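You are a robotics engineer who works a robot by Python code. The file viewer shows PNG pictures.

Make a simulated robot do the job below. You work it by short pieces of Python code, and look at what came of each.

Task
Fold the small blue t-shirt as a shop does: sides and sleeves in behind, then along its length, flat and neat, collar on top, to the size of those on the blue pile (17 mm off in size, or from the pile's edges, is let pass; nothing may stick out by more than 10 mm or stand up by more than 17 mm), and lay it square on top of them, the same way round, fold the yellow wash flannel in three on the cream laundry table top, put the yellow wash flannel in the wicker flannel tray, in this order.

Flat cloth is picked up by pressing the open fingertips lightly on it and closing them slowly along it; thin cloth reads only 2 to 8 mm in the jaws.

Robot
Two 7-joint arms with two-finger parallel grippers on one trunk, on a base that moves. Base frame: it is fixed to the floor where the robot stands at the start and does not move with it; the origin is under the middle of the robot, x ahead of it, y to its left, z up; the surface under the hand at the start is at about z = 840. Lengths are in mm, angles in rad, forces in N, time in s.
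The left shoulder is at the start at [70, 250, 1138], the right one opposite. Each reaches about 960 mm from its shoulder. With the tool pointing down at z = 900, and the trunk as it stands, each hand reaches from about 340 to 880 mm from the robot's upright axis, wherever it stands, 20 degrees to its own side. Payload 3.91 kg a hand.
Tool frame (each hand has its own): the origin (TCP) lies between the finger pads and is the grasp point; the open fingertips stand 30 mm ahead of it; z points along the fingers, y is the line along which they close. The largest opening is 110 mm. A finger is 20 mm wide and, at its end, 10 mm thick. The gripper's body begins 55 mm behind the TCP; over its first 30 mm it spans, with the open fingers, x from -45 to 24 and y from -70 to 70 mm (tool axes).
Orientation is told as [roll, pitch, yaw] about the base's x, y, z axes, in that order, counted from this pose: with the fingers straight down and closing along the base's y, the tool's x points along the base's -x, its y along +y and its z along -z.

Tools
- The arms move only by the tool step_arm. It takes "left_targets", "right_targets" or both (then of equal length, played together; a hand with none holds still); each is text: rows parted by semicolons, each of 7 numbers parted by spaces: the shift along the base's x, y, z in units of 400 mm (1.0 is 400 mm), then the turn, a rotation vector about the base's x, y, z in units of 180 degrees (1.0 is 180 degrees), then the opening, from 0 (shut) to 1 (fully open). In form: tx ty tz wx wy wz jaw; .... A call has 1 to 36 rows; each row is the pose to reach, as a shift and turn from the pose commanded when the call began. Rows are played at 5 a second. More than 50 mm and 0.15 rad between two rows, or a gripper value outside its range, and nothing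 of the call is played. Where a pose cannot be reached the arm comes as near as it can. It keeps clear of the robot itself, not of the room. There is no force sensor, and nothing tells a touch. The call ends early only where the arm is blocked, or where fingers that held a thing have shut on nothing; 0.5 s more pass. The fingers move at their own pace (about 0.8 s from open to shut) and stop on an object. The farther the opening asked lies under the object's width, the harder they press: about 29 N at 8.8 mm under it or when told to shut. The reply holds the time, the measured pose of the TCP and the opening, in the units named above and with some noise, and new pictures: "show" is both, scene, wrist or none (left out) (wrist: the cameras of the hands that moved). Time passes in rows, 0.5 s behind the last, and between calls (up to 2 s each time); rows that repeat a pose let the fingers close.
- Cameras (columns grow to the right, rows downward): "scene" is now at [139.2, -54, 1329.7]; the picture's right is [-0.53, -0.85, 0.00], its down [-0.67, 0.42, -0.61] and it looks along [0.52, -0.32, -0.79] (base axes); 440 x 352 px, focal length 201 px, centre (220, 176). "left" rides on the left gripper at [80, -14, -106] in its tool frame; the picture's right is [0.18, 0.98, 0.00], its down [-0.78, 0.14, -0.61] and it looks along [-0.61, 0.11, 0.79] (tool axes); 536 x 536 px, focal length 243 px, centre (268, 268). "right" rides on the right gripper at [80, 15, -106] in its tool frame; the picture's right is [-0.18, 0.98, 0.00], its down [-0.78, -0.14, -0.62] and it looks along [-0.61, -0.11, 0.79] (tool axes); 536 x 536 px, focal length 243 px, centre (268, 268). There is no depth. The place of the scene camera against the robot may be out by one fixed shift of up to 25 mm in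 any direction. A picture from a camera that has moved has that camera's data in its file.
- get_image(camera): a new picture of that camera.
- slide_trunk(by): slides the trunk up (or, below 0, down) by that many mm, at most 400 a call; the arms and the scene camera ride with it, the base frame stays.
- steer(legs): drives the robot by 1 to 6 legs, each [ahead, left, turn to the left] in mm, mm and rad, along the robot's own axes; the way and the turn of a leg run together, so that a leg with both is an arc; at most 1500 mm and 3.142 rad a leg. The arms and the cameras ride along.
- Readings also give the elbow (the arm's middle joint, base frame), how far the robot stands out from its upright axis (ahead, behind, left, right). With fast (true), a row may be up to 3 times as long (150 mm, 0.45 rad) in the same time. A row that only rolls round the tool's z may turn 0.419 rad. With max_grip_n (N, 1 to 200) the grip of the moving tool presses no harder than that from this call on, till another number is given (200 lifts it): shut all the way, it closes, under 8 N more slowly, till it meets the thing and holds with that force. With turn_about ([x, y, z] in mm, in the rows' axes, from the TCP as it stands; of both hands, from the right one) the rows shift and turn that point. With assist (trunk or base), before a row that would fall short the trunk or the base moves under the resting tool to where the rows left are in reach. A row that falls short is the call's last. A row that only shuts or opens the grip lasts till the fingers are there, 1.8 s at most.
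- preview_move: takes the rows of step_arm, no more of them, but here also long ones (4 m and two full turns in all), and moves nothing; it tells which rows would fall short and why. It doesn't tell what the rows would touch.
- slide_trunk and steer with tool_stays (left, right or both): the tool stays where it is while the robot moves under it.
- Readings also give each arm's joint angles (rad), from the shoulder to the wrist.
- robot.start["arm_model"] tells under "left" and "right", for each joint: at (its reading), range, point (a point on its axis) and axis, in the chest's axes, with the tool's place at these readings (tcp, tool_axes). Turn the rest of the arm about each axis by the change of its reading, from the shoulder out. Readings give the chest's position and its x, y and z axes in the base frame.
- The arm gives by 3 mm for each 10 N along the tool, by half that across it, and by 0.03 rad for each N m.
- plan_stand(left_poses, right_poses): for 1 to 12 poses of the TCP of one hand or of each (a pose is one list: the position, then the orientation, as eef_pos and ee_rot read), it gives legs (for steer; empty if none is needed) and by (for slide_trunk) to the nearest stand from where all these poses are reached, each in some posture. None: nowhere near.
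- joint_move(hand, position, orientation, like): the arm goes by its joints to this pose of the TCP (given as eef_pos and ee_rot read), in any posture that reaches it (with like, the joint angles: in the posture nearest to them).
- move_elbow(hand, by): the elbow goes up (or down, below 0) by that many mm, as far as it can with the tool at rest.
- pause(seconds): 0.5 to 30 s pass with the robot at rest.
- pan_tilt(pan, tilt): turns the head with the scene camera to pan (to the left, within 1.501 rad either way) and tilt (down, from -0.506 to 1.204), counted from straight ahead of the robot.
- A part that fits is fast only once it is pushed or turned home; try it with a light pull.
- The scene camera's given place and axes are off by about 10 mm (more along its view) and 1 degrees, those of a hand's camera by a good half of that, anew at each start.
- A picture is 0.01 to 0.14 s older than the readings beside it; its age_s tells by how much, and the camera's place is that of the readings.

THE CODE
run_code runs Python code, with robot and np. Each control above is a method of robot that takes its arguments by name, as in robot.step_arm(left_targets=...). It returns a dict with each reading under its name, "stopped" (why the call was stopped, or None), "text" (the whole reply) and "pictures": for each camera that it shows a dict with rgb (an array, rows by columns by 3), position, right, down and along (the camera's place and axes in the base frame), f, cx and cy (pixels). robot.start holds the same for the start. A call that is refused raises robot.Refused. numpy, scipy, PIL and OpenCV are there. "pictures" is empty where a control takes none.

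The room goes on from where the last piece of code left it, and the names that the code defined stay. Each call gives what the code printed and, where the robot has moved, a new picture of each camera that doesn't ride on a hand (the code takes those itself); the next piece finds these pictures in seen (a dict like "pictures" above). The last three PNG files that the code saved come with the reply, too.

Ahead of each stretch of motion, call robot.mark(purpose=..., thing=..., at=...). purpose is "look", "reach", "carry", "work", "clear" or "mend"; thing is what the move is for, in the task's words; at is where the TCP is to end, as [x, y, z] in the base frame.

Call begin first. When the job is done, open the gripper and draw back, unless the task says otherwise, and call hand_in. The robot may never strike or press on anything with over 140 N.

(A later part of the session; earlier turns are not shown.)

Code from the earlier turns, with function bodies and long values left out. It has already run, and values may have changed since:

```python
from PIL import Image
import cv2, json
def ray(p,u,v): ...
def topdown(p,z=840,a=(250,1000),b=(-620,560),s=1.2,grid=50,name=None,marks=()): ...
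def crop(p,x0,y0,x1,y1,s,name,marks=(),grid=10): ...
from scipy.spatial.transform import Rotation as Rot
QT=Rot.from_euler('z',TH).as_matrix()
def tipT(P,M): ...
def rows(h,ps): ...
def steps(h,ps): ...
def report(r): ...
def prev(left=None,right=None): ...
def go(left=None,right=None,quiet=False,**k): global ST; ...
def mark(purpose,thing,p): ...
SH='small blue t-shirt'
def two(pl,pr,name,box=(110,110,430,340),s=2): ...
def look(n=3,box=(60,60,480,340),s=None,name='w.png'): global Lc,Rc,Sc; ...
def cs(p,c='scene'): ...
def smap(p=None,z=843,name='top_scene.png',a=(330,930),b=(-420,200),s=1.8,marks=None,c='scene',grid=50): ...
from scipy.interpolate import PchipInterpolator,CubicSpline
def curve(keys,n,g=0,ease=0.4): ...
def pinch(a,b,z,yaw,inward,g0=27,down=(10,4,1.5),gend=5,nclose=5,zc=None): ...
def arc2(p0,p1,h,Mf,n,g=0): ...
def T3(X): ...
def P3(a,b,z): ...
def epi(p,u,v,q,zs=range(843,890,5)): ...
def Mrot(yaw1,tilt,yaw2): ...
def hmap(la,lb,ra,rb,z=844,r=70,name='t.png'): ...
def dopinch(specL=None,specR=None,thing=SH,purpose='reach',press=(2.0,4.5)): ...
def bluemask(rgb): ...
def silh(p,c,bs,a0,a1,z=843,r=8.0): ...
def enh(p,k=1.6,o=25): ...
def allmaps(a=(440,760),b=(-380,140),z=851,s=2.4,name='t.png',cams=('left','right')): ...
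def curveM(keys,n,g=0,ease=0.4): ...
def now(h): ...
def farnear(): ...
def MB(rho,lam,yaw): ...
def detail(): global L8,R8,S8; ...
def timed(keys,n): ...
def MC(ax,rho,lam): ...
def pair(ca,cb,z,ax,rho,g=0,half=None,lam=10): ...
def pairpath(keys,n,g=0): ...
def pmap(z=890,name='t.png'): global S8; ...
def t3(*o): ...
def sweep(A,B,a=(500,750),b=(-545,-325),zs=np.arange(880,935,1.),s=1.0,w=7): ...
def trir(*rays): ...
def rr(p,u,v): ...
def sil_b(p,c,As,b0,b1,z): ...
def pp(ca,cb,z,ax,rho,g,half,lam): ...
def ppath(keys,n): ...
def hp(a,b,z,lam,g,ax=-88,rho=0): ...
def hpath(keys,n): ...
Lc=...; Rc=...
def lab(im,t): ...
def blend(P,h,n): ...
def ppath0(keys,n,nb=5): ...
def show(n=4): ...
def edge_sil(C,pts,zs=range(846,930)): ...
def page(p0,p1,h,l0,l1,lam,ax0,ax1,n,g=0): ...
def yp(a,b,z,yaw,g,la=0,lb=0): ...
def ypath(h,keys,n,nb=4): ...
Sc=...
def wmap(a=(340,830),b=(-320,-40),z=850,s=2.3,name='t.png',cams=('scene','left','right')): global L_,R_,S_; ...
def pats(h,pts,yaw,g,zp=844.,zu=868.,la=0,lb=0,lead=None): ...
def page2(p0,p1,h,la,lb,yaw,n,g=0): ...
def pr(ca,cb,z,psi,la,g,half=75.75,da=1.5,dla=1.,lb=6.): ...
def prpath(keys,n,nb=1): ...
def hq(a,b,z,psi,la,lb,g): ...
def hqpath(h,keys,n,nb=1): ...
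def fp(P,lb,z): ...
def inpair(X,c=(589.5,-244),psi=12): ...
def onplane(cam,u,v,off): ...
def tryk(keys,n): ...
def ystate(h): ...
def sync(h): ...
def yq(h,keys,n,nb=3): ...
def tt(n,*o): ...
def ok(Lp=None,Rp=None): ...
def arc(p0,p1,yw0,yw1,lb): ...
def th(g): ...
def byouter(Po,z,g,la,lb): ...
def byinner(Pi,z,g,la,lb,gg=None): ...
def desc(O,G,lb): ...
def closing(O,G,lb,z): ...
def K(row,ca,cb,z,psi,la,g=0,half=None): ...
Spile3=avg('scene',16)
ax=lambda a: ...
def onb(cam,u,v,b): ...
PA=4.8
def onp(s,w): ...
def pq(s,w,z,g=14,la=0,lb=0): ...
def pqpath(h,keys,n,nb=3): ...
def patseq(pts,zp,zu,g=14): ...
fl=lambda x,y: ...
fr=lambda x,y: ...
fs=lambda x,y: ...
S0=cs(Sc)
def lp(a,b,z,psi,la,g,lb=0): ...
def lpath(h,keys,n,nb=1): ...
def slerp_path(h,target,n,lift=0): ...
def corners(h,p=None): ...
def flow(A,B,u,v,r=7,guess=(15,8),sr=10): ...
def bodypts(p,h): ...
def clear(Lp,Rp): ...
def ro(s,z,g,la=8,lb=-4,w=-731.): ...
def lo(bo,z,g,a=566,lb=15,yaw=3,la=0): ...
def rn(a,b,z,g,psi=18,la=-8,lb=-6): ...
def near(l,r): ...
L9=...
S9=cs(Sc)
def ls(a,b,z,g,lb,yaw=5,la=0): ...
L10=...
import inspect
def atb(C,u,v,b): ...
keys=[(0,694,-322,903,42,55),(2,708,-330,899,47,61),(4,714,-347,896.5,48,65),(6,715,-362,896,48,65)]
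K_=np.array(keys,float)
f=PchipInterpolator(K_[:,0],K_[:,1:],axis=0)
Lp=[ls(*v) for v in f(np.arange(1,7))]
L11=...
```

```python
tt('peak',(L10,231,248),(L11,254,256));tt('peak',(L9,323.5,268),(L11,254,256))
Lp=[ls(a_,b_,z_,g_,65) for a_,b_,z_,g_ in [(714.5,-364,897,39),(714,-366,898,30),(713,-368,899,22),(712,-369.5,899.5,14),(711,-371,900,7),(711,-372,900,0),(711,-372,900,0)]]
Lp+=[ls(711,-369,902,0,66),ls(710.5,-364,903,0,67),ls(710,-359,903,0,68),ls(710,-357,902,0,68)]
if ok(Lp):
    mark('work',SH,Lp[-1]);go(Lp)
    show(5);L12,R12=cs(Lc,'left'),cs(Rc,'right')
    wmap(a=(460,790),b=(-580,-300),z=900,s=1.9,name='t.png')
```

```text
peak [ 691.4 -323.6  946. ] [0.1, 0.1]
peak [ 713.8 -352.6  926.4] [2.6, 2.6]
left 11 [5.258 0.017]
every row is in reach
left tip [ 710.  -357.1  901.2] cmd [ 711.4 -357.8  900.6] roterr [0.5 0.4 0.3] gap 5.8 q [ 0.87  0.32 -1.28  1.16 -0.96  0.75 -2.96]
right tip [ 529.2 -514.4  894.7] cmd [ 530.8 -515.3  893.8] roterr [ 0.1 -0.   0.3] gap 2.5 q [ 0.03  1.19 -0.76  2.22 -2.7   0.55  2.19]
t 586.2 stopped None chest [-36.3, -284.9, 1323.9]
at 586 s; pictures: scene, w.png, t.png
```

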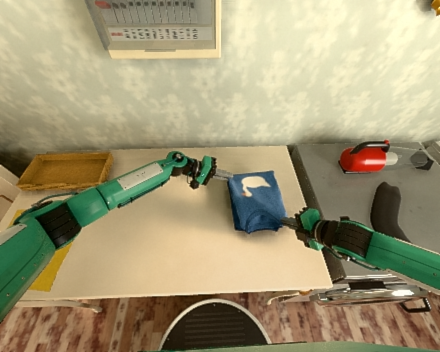

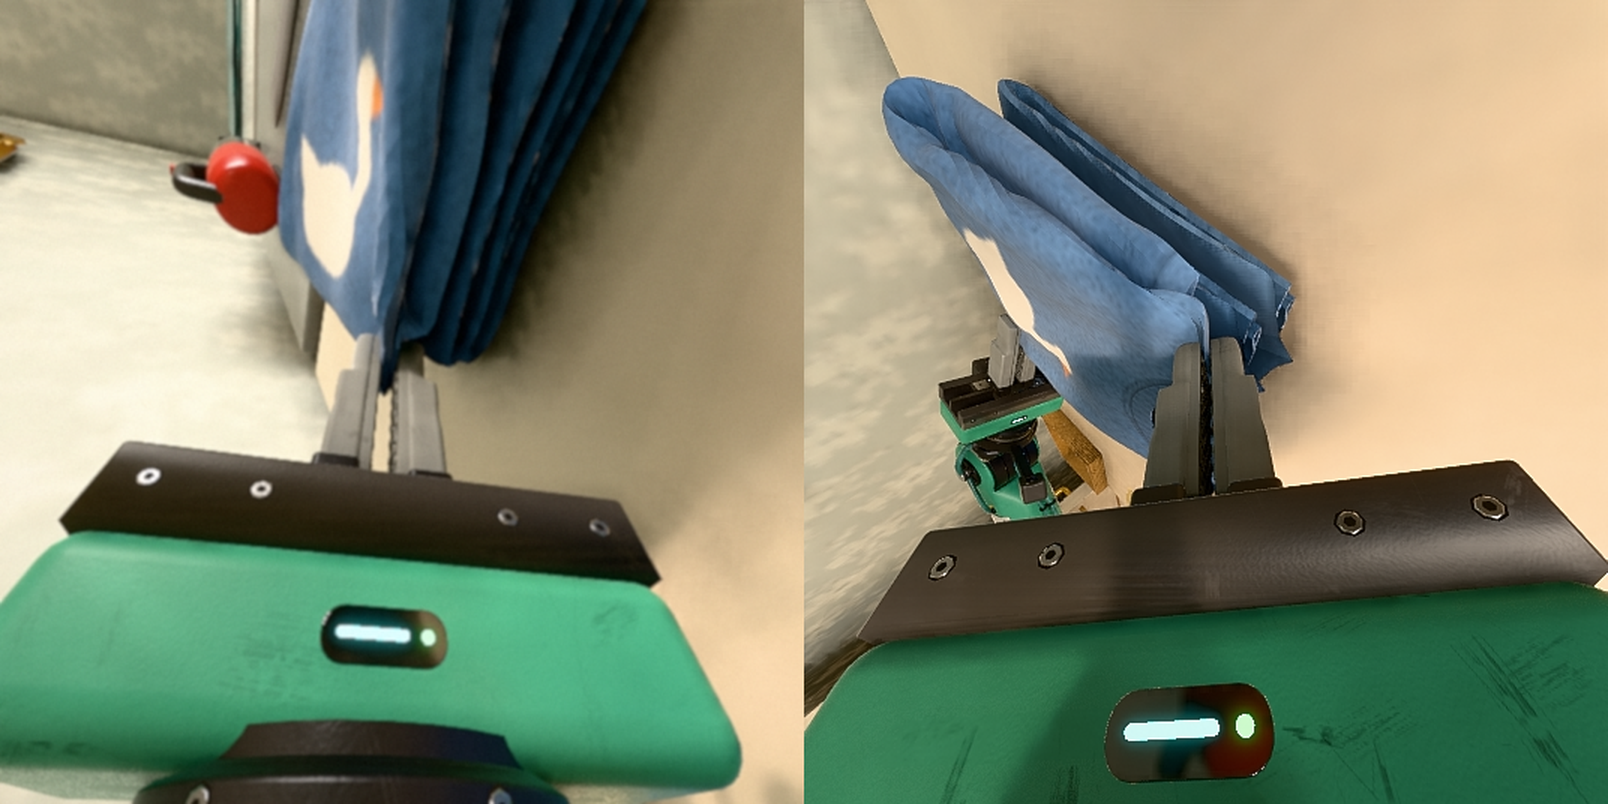

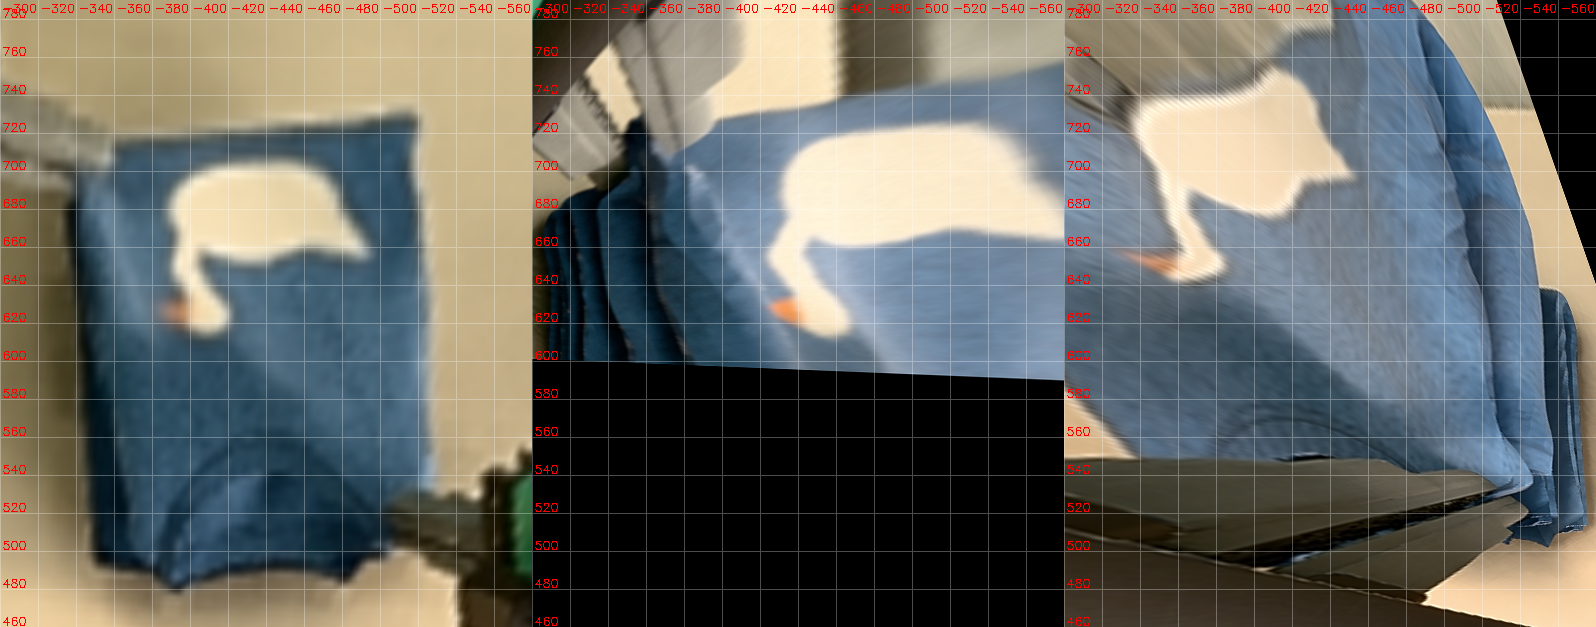

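```python
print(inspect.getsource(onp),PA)
Lp=[ls(710,-355,899,0,68),ls(710,-354,897,9,68),ls(710,-350,896,15,68),ls(710,-338,896,19,68),ls(710,-322,899,22,66)]
u27=np.array([np.cos(np.radians(27)),np.sin(np.radians(27))]);q=np.array([529,-514])
Rp=[rn(*q,894,0,27,-45,-8),rn(*(q-3*u27),892,9,27,-45,-8),rn(*(q-9*u27),891,15,27,-45,-8),rn(*(q-20*u27),891,19,27,-44,-8),rn(*(q-30*u27),897,22,27,-41,-8)]
def via(h,start,target,n,mid):
    "smooth path start->target through the tip point mid (at half way), rotation spread evenly"
    P0,M0,g0=start;t0=tipT(P0,M0);P1,M1,g1=target;t1=tipT(P1,M1);w=Rot.from_matrix(M1@M0.T).as_rotvec();out=[]
    mids=np.atleast_2d(np.array(mid,float));f=PchipInterpolator(np.r_[0,mids[:,0],1],np.vstack([t0,mids[:,1:],t1]),axis=0)
    for i in range(1,n+1):
        u=i/n;sr=0.8*u+0.2*u*u*(3-2*u);M=Rot.from_rotvec(sr*w).as_matrix()@M0
        out.append((QT@f(u)-30*M[:,2],M,g0+(g1-g0)*min(1,2*u)))
    return out
Lp+=via('left',Lp[-1],hq(690,ax(690)+76,960,5,0,12,30),15,[(0.3,705,-322,945),(0.7,695,-340,965)])
Rp+=via('right',Rp[-1],hq(698,ax(698)-76,960,5,0,-12,30),15,[(0.2,518,-532,938),(0.6,610,-525,965)])
c=clear(Lp,Rp);print(c)
if min(c)>25 and ok(Lp,Rp):
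    mark('clear',SH,Lp[-1]);go(Lp,Rp)
    show(6);L13,R13,S13=cs(Lc,'left'),cs(Rc,'right'),cs(Sc)
    wmap(a=(460,790),b=(-580,-300),z=900,s=1.9,name='t.png')
```

```text
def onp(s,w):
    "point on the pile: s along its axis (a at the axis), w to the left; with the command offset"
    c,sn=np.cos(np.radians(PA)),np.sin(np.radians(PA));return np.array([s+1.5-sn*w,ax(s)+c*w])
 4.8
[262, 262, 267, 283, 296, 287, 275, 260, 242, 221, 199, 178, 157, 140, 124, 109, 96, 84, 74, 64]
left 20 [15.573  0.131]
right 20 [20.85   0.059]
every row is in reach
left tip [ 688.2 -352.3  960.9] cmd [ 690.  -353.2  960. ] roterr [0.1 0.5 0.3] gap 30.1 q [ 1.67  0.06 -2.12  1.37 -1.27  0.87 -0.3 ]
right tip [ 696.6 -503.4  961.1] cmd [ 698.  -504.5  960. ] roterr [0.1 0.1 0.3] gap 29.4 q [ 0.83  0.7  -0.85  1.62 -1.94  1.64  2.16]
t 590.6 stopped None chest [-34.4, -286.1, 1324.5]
at 591 s; pictures: scene, w.png, t.png
```

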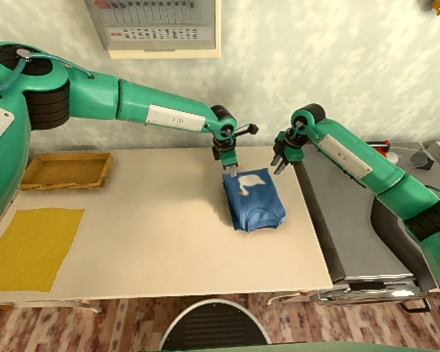

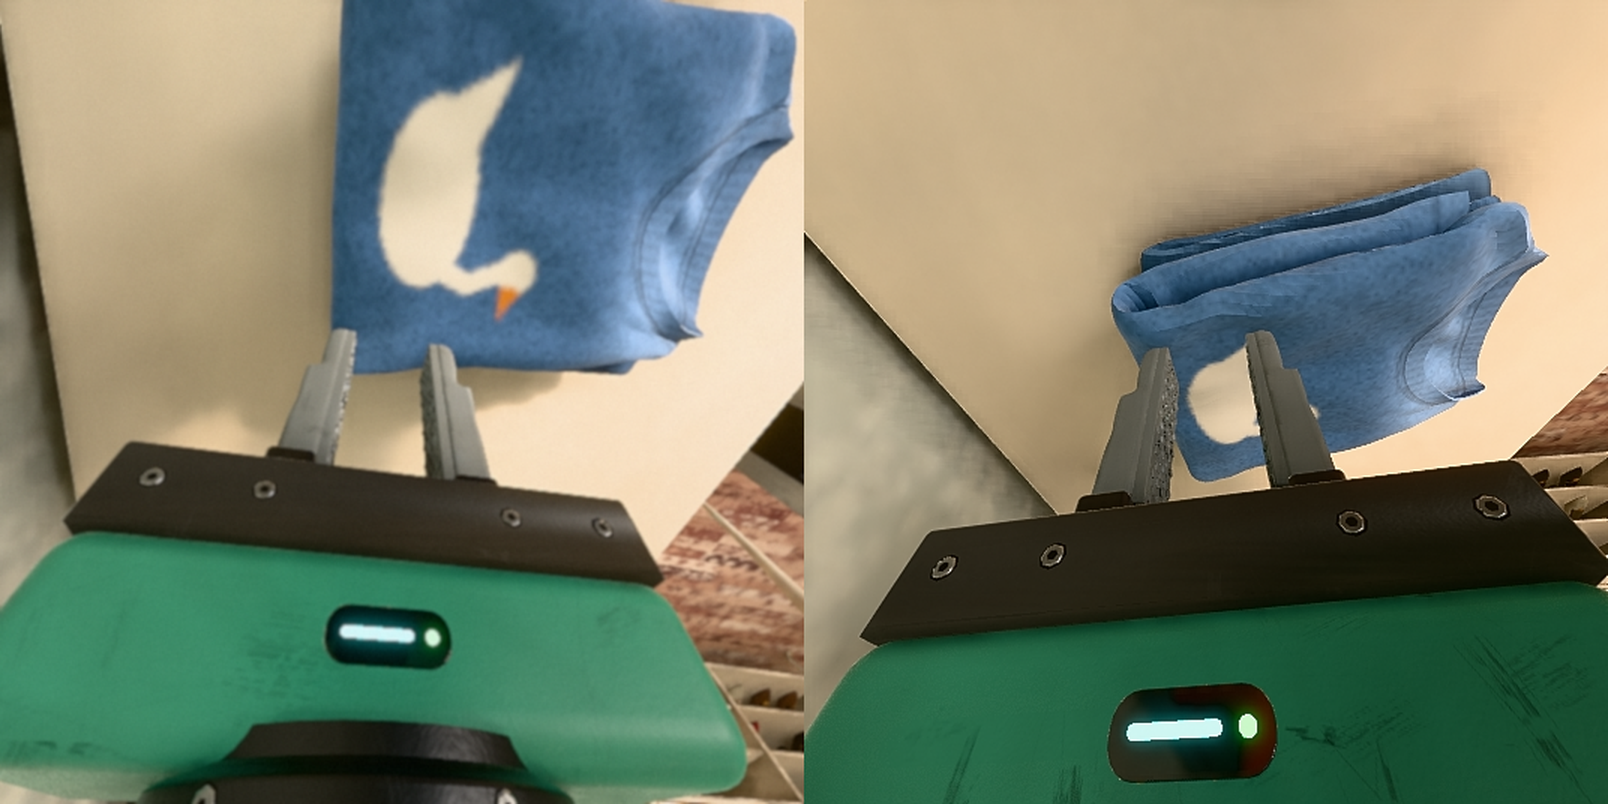

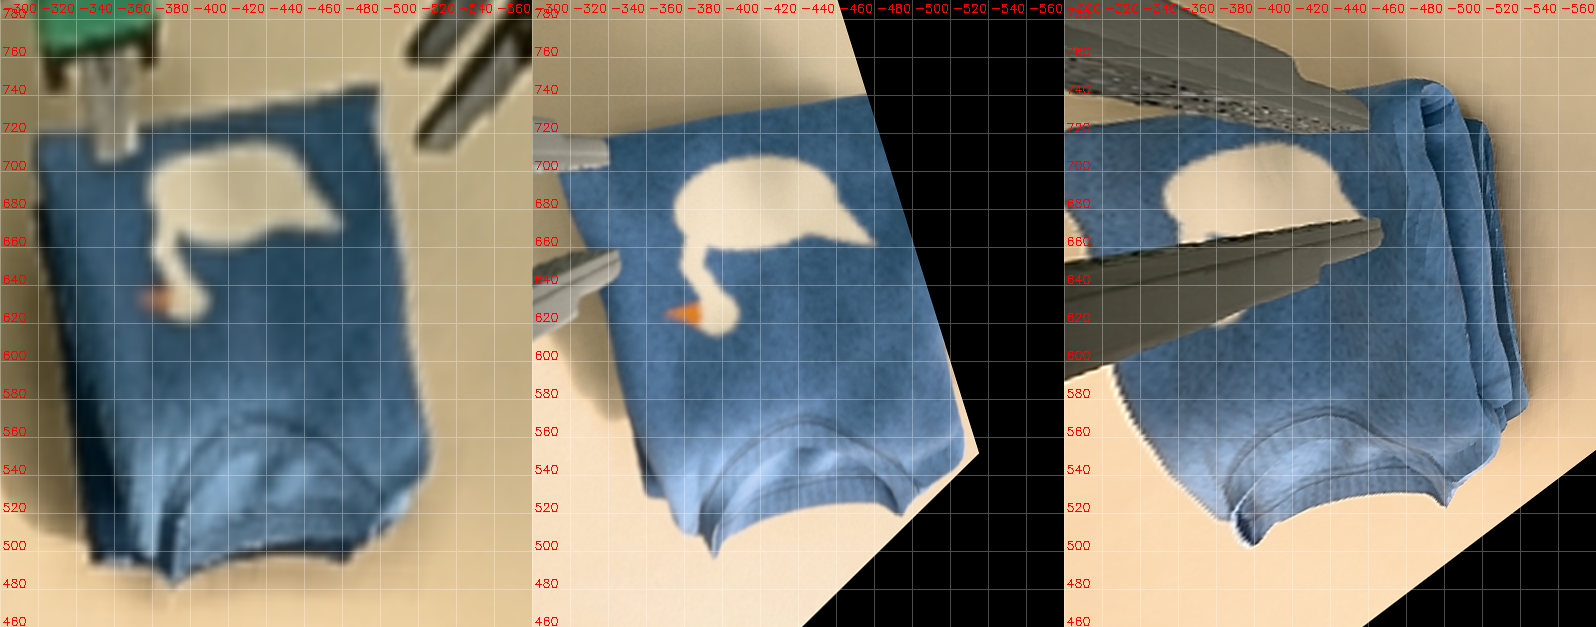

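```python
ims=[topdown(c,z=875,a=(460,790),b=(-560,-280),s=1.9,grid=20) for c in (cs(Spile3) if isinstance(Spile3,dict) else S0,S9,S13)]
Image.fromarray(np.hstack(ims)).save('t.png')
Image.fromarray(crop(Rc,190,100,510,330,5,None)).save('b.png');Image.fromarray(crop(Lc,210,0,536,270,4,None)).save('a.png')
```

```text
at 591 s; pictures: t.png, b.png, a.png
```

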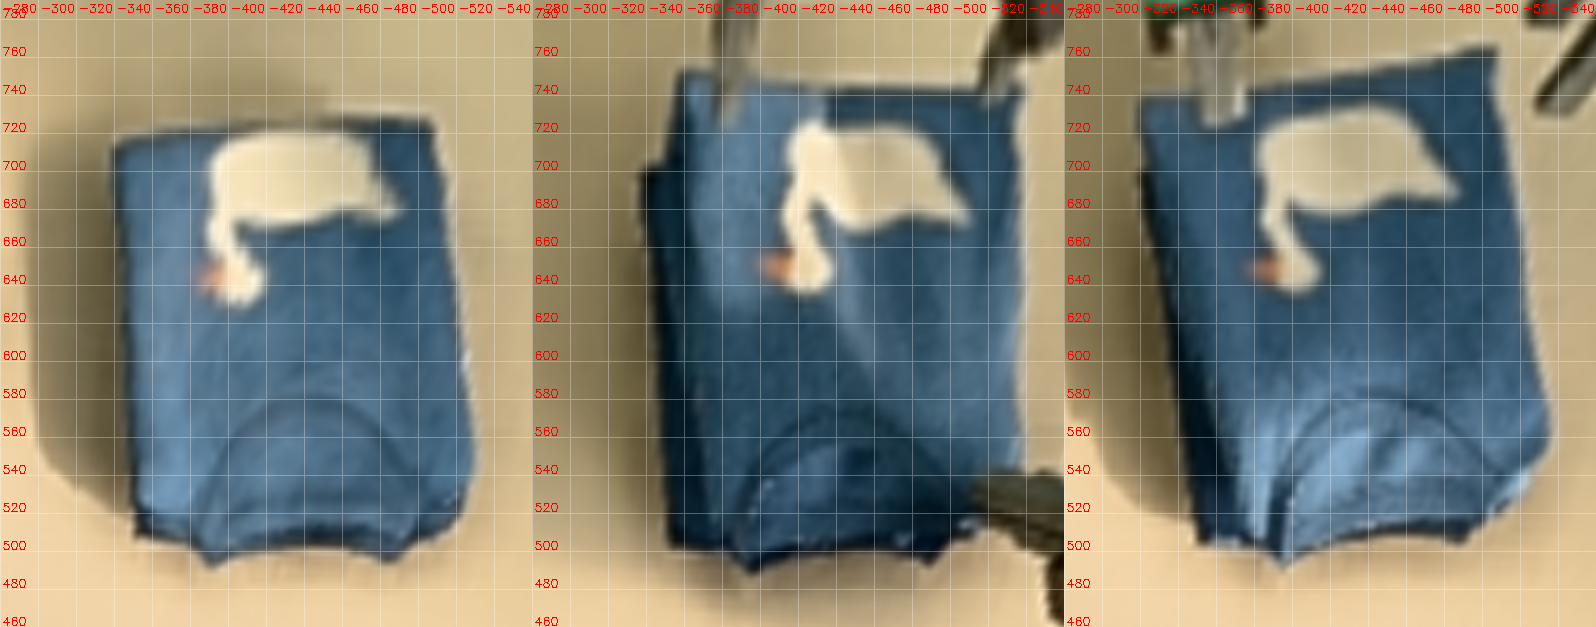

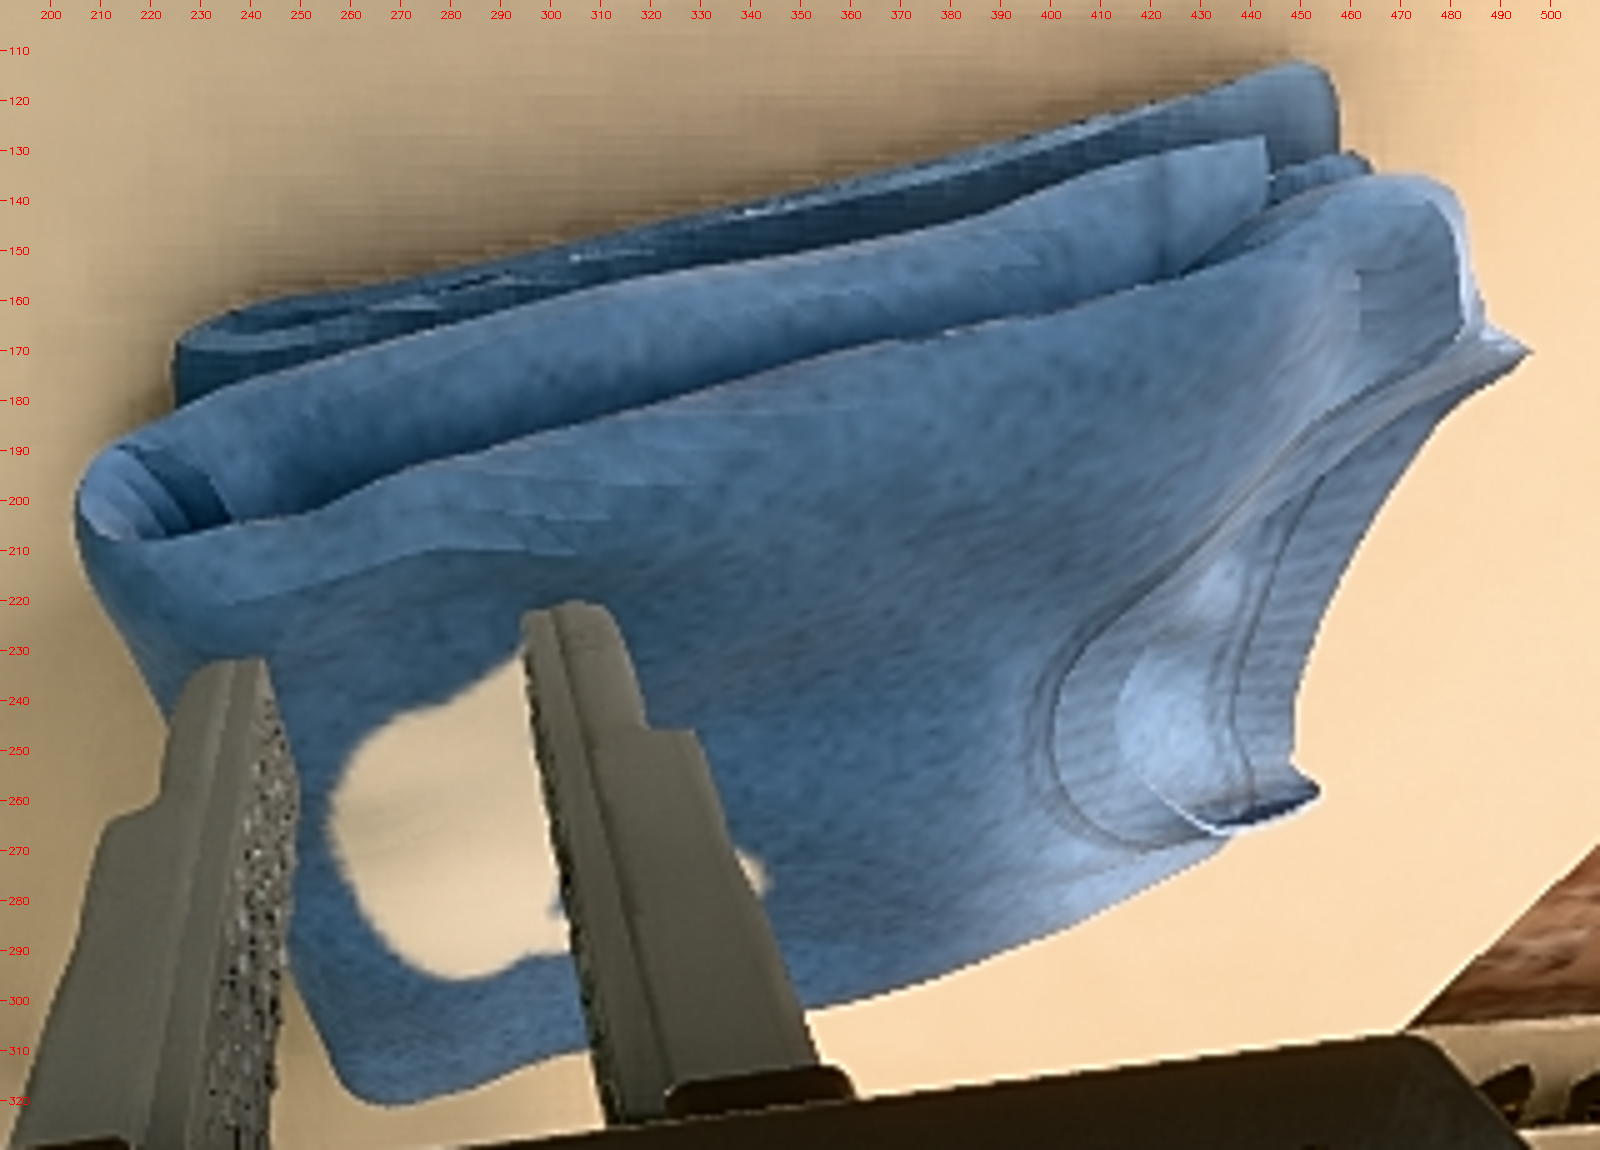

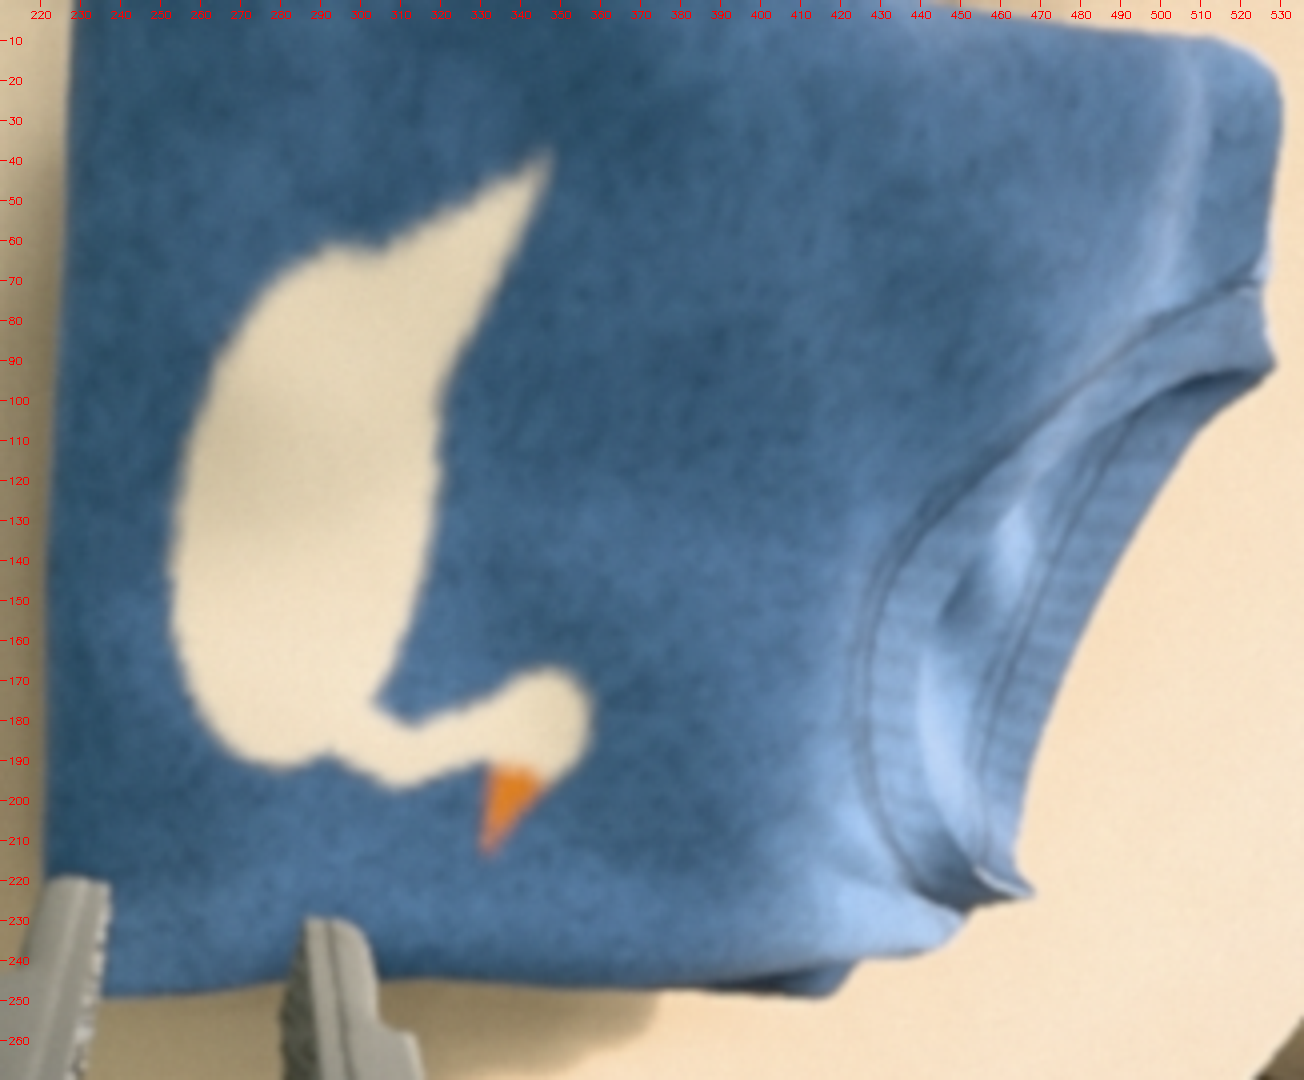

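```python
tt('neckL',(L13,468,223),(R13,454,258));tt('neckR',(L13,529,91),(R13,496,170));tt('midR',(L13,525,70),(R13,484,166));tt('shR',(L13,527,16),(R13,479,138));tt('collar',(L13,427,175),(R13,400,247))
def hscan(cams,a,b,zs=np.arange(880,940,1.5),r=14):
    best=[]
    for z in zs:
        ims=[cv2.cvtColor(topdown(c,z=z,a=(a-r,a+r),b=(b-r,b+r),s=2,grid=0),cv2.COLOR_RGB2GRAY).astype(np.float32) for c in cams]
        ims=[cv2.GaussianBlur(i,(0,0),2)-cv2.GaussianBlur(i,(0,0),9) for i in ims]
        best.append(np.corrcoef(ims[0].ravel(),ims[1].ravel())[0,1])
    i=int(np.nanargmax(best));return zs[i],round(float(best[i]),2)
for n,(a_,b_) in dict(swanfar=(706,-415),breast=(688,-378),swanR=(697,-452),collarC=(565,-440),collarL=(545,-402),collarR=(552,-485),backneck=(530,-445)).items():
    print(n,hscan((L13,R13),a_,b_),hscan((L13,S13),a_,b_))
print(T3(L13['position']),T3(R13['position']))
```

```text
neckL [ 497.5 -396.1  897.2] [2.0, 2.0]
neckR [ 514.9 -497.   893.4] [1.4, 1.4]
midR [ 531.5 -504.2  898.2] [1.3, 1.3]
shR [ 551.8 -527.   900.5] [0.2, 0.2]
collar [ 563.8 -421.8  899.4] [3.8, 3.8]
swanfar (np.float64(925.0), 0.74) (np.float64(907.0), 0.87)
breast (np.float64(917.5), 0.51) (np.float64(910.0), 0.83)
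swanR (np.float64(910.0), 0.66) (np.float64(913.0), 0.92)
collarC (np.float64(925.0), 0.24) (np.float64(901.0), 0.37)
collarL (np.float64(901.0), 0.3) (np.float64(905.5), 0.65)
collarR (np.float64(896.5), 0.63) (np.float64(896.5), 0.5)
backneck (np.float64(919.0), 0.67) (np.float64(889.0), 0.74)
[ 704.1 -405.5 1111.4] [ 696.8 -604.8 1068. ]
at 591 s; pictures: none, as the robot has not moved
```

```python
PA=10.2;ax=lambda a:-444+(a-510.5)*np.tan(np.radians(10.2))
def pat1(s,w,lb,zp,g=30,zu=925): return [pq(s,w,z,g,0,lb) for z in (zp+20,zp+9,zp+3,zp,zp,zp+10,zu)]
Lp=slerp_path('left',pq(694,68,928,30,0,8),4)+pat1(694,68,8,893.5)
Rp=slerp_path('right',pq(694,-72,928,30,0,-8),4)+pat1(694,-72,-8,893.5)
Lp+=[pq(670,68,934,30,0,8),pq(632,67,934,30,0,8),pq(616,66,928,30,0,8)];Rp+=[pq(670,-72,934,30,0,-8),pq(632,-72,934,30,0,-8),pq(616,-72,928,30,0,-8)]
c=clear(Lp,Rp);print(c)
if min(c)>20 and ok(Lp,Rp):
    mark('work',SH,Lp[7]);go(Lp,Rp)
    show(6);L14,R14,S14=cs(Lc,'left'),cs(Rc,'right'),cs(Sc)
    wmap(a=(460,790),b=(-560,-280),z=900,s=1.9,name='t.png')
```

```text
[58, 49, 41, 36, 36, 36, 36, 36, 36, 36, 36, 36, 35, 34]
left 14 [38.623  0.032]
right 14 [38.61   0.032]
every row is in reach
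left tip [ 604.7 -358.6  929.2] cmd [ 605.8 -360.1  928. ] roterr [0.4 0.2 0.4] gap 30.1 q [ 1.73 -0.02 -2.23  1.58 -1.4   0.78  0.11]
right tip [ 628.9 -494.8  928.5] cmd [ 630.3 -495.9  928. ] roterr [ 0.2  0.  -0.1] gap 29.4 q [ 0.73  0.77 -0.9   1.82 -2.01  1.62  2.22]
t 594.0 stopped None chest [-34.9, -285.7, 1322.8]
at 594 s; pictures: scene, w.png, t.png
```

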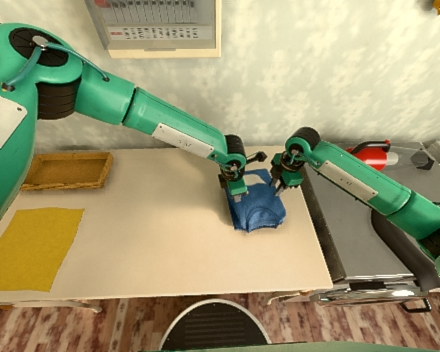

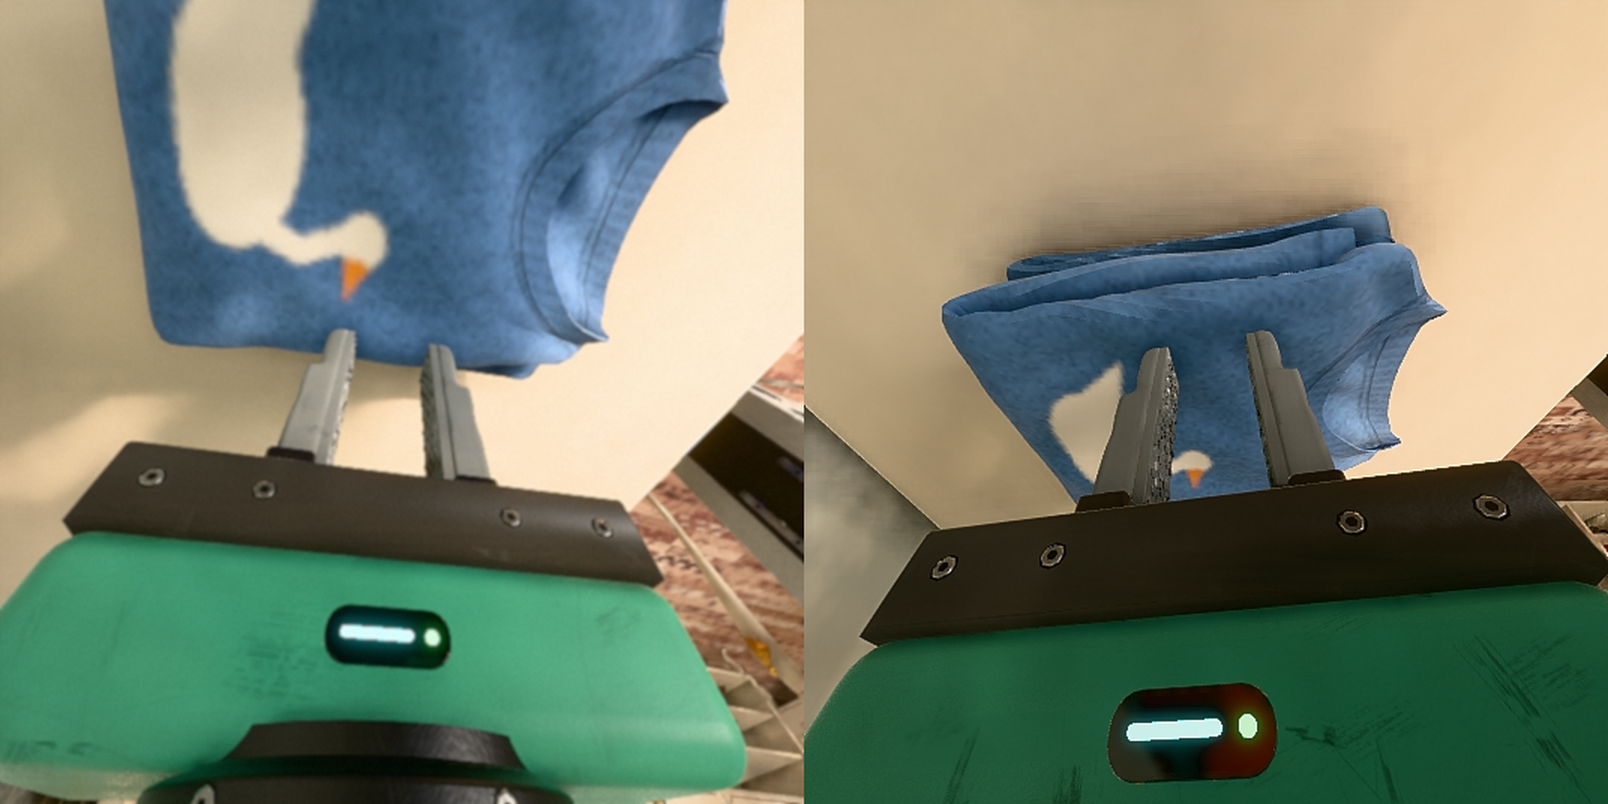

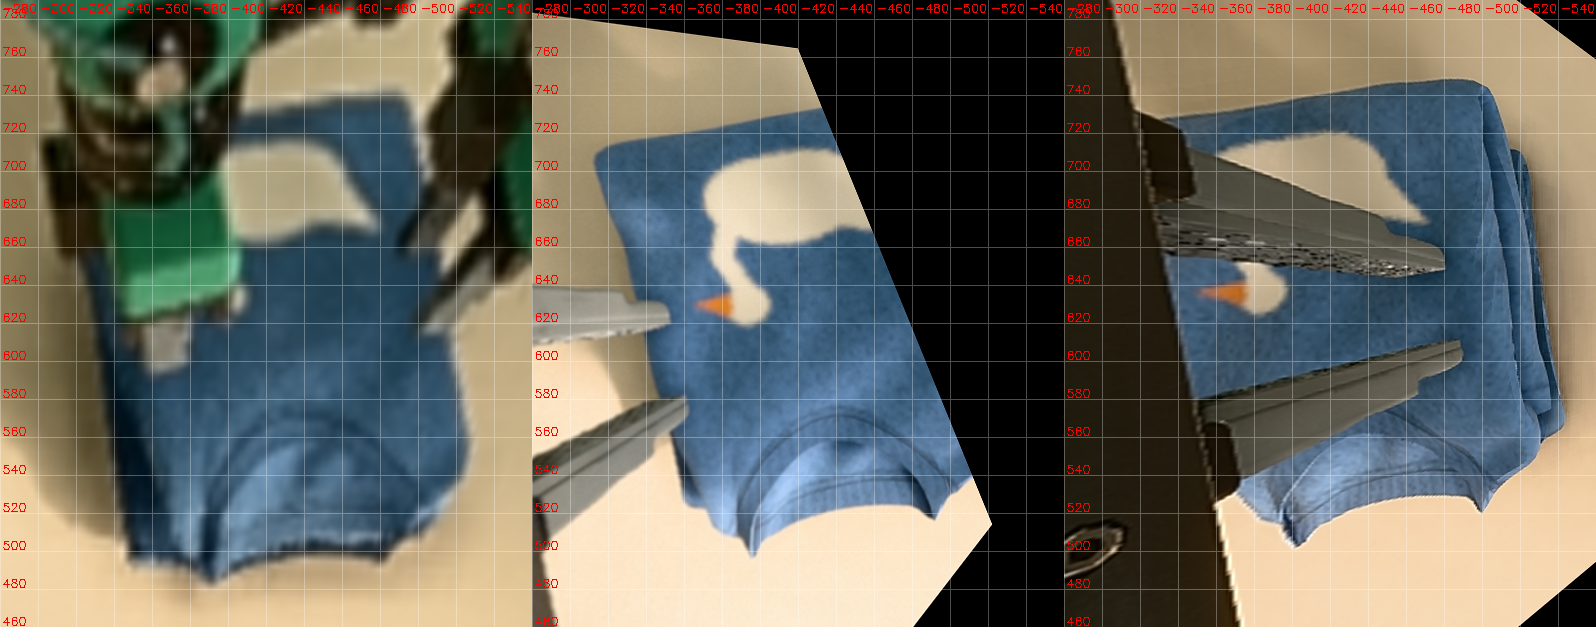

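```python
def pat2(s,w,lb,zp,la=0,dw=0,g=30,zu=922): return [pq(s,w+dw*k,z,g,la,lb) for z,k in ((zp+20,0),(zp+9,.3),(zp+3,.75),(zp,1),(zp,1),(zp+10,1),(zu,1))]
Lp=pat2(616,66,8,893.5,dw=2)+[pq(598,67,926,30,-2,8),pq(566,65,926,30,-4,8),pq(554,64,919,30,-5,8)]+pat2(552,63,8,890.5,-5,dw=5)+[pq(552,70,938,26,-3,9),pq(552,70,950,22,0,10)]
Rp=pat2(616,-72,-8,893.5)+[pq(598,-72,926,30,-2,-8),pq(566,-72,926,30,-4,-8),pq(555,-72,919,30,-5,-8)]+pat2(553,-72,-8,890.5,-5)+[pq(553,-76,938,26,-3,-9),pq(553,-80,950,22,0,-10)]
c=clear(Lp,Rp);print(c)
if min(c)>20 and ok(Lp,Rp):
    mark('work',SH,Lp[13]);go(Lp,Rp)
    show(6);L15,R15,S15=cs(Lc,'left'),cs(Rc,'right'),cs(Sc)
    wmap(a=(460,790),b=(-560,-280),z=900,s=1.9,name='t.png')
```

```text
[34, 34, 35, 36, 36, 36, 36, 35, 33, 32, 31, 33, 34, 36, 36, 36, 36, 45, 53]
left 19 [33.609  0.055]
right 19 [33.549  0.055]
every row is in reach
left tip [ 539.6 -366.3  951. ] cmd [ 541.1 -367.6  950. ] roterr [0.3 0.1 0.1] gap 22.1 q [ 1.72  0.03 -2.15  1.79 -1.61  0.82  0.36]
right tip [ 567.4 -513.8  951.6] cmd [ 568.7 -515.1  950. ] roterr [ 0.3 -0.3  0.3] gap 22.3 q [ 0.64  0.92 -0.85  2.03 -1.94  1.59  2.27]
t 598.3 stopped None chest [-35.1, -285.2, 1325.3]
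at 598 s; pictures: scene, w.png, t.png
```

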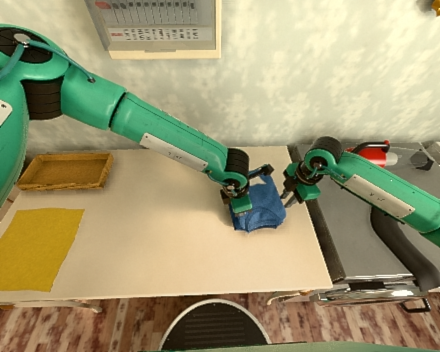

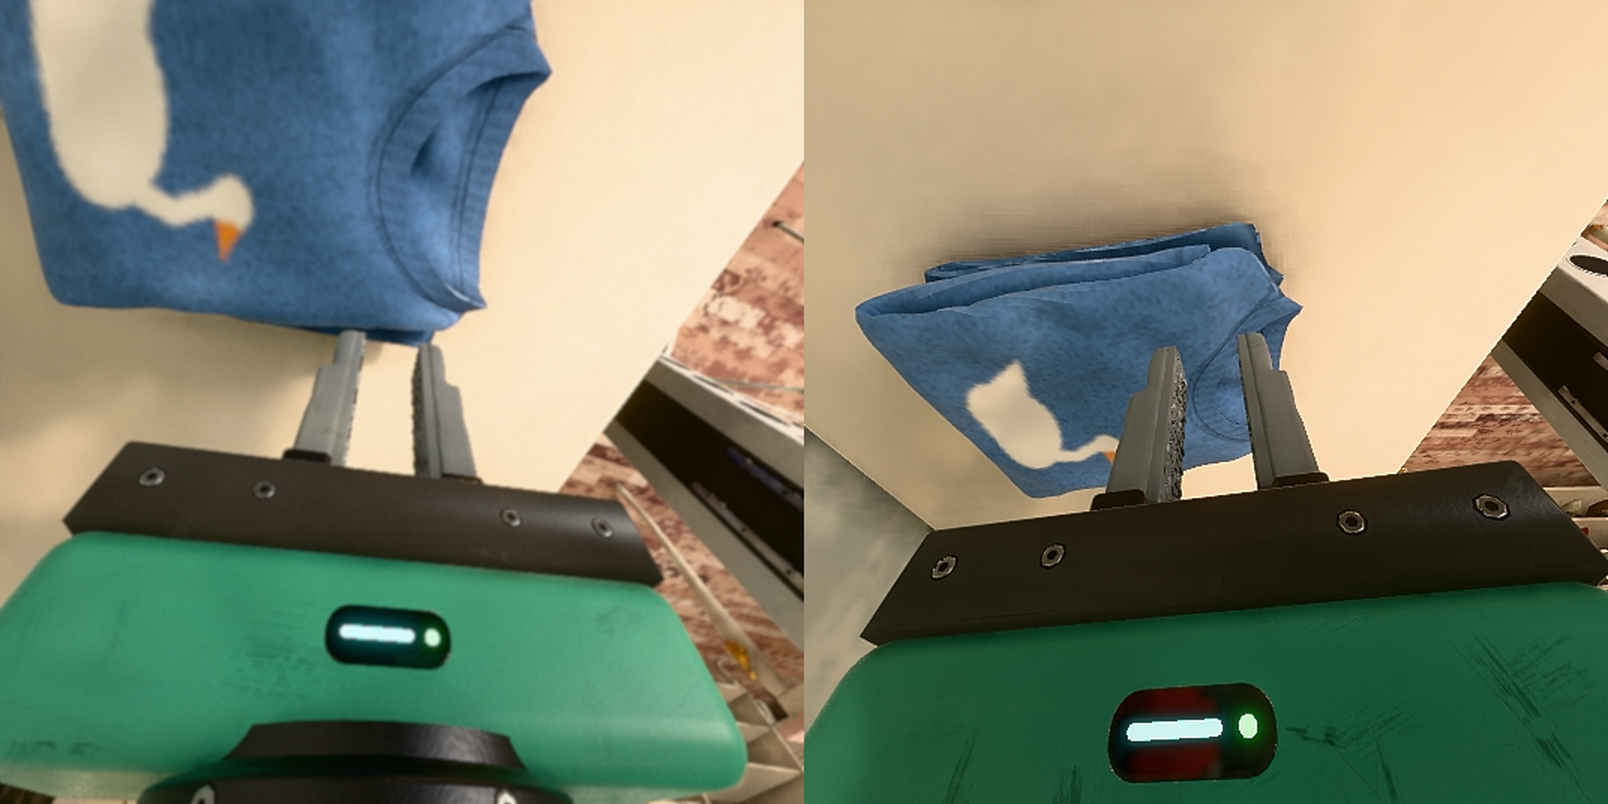

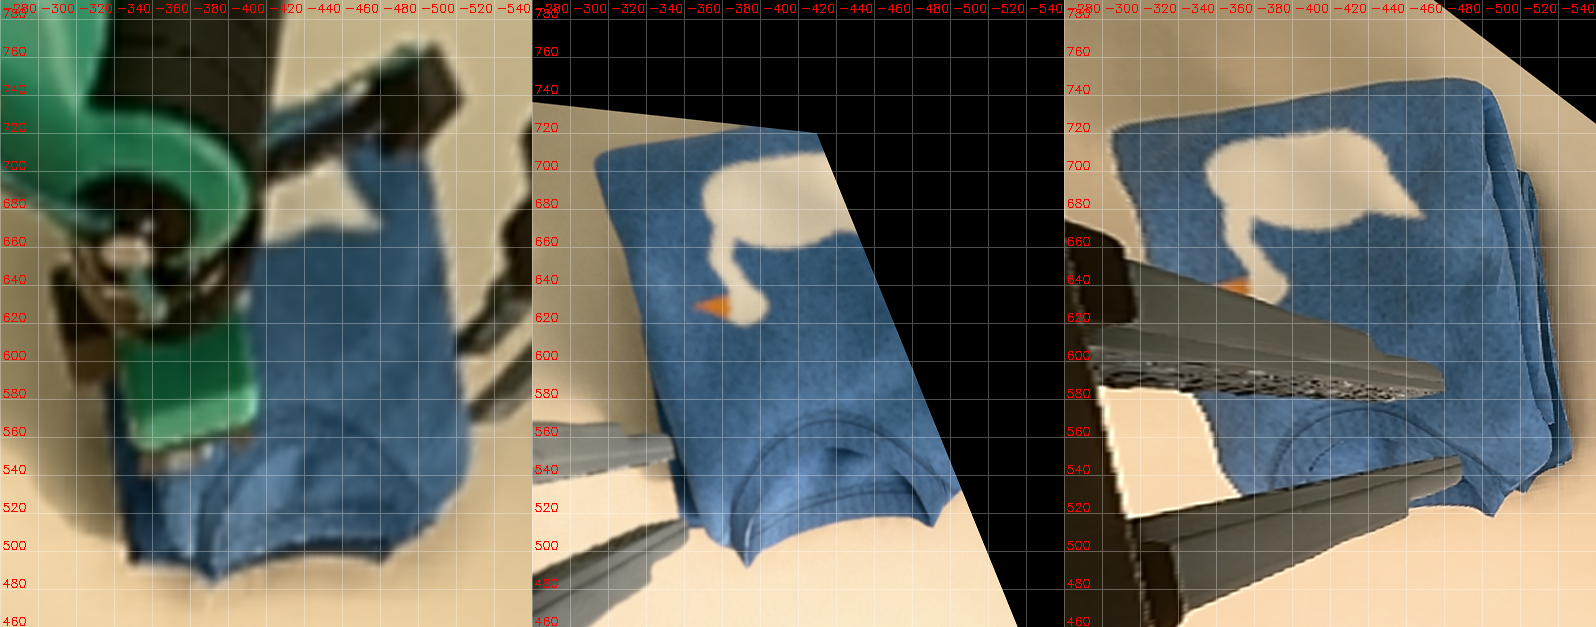

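```python
Image.fromarray(crop(Rc,20,135,350,345,5,None)).save('b.png');Image.fromarray(crop(Lc,0,0,390,250,4,None)).save('a.png')
for n,(a_,b_) in dict(swanfar=(708,-410),breast=(688,-376),neck=(655,-380),wing=(664,-415),swanR=(700,-445),tail=(670,-468)).items():
    print(n,hscan((L15,R15),a_,b_),hscan((L14,R14),a_,b_),hscan((R15,R14),a_,b_),hscan((L15,L14),a_,b_))
```

```text
numpy/lib/_function_base_impl.py:3065: RuntimeWarning: invalid value encountered in divide
  c /= stddev[:, None]
numpy/lib/_function_base_impl.py:3066: RuntimeWarning: invalid value encountered in divide
  c /= stddev[None, :]
swanfar (np.float64(902.5), 0.35) (np.float64(928.0), 0.9) (np.float64(904.0), 0.98) (np.float64(892.0), 0.98)
breast (np.float64(904.0), 0.31) (np.float64(917.5), 0.19) (np.float64(922.0), 0.31) (np.float64(899.5), 0.97)
neck (np.float64(901.0), 0.52) (np.float64(929.5), 0.44) (np.float64(911.5), 0.2) (np.float64(893.5), 0.97)
wing (np.float64(881.5), 0.07) (np.float64(916.0), 0.31) (np.float64(880.0), 0.15) (np.float64(892.0), 0.99)
swanR (np.float64(883.0), 0.48) (np.float64(896.5), 0.77) (np.float64(908.5), 0.95) (np.float64(934.0), -0.02)
tail (np.float64(881.5), 0.01) (np.float64(887.5), 0.59) (np.float64(905.5), 0.9) (np.float64(904.0), 0.0)
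at 598 s; pictures: b.png, a.png
```

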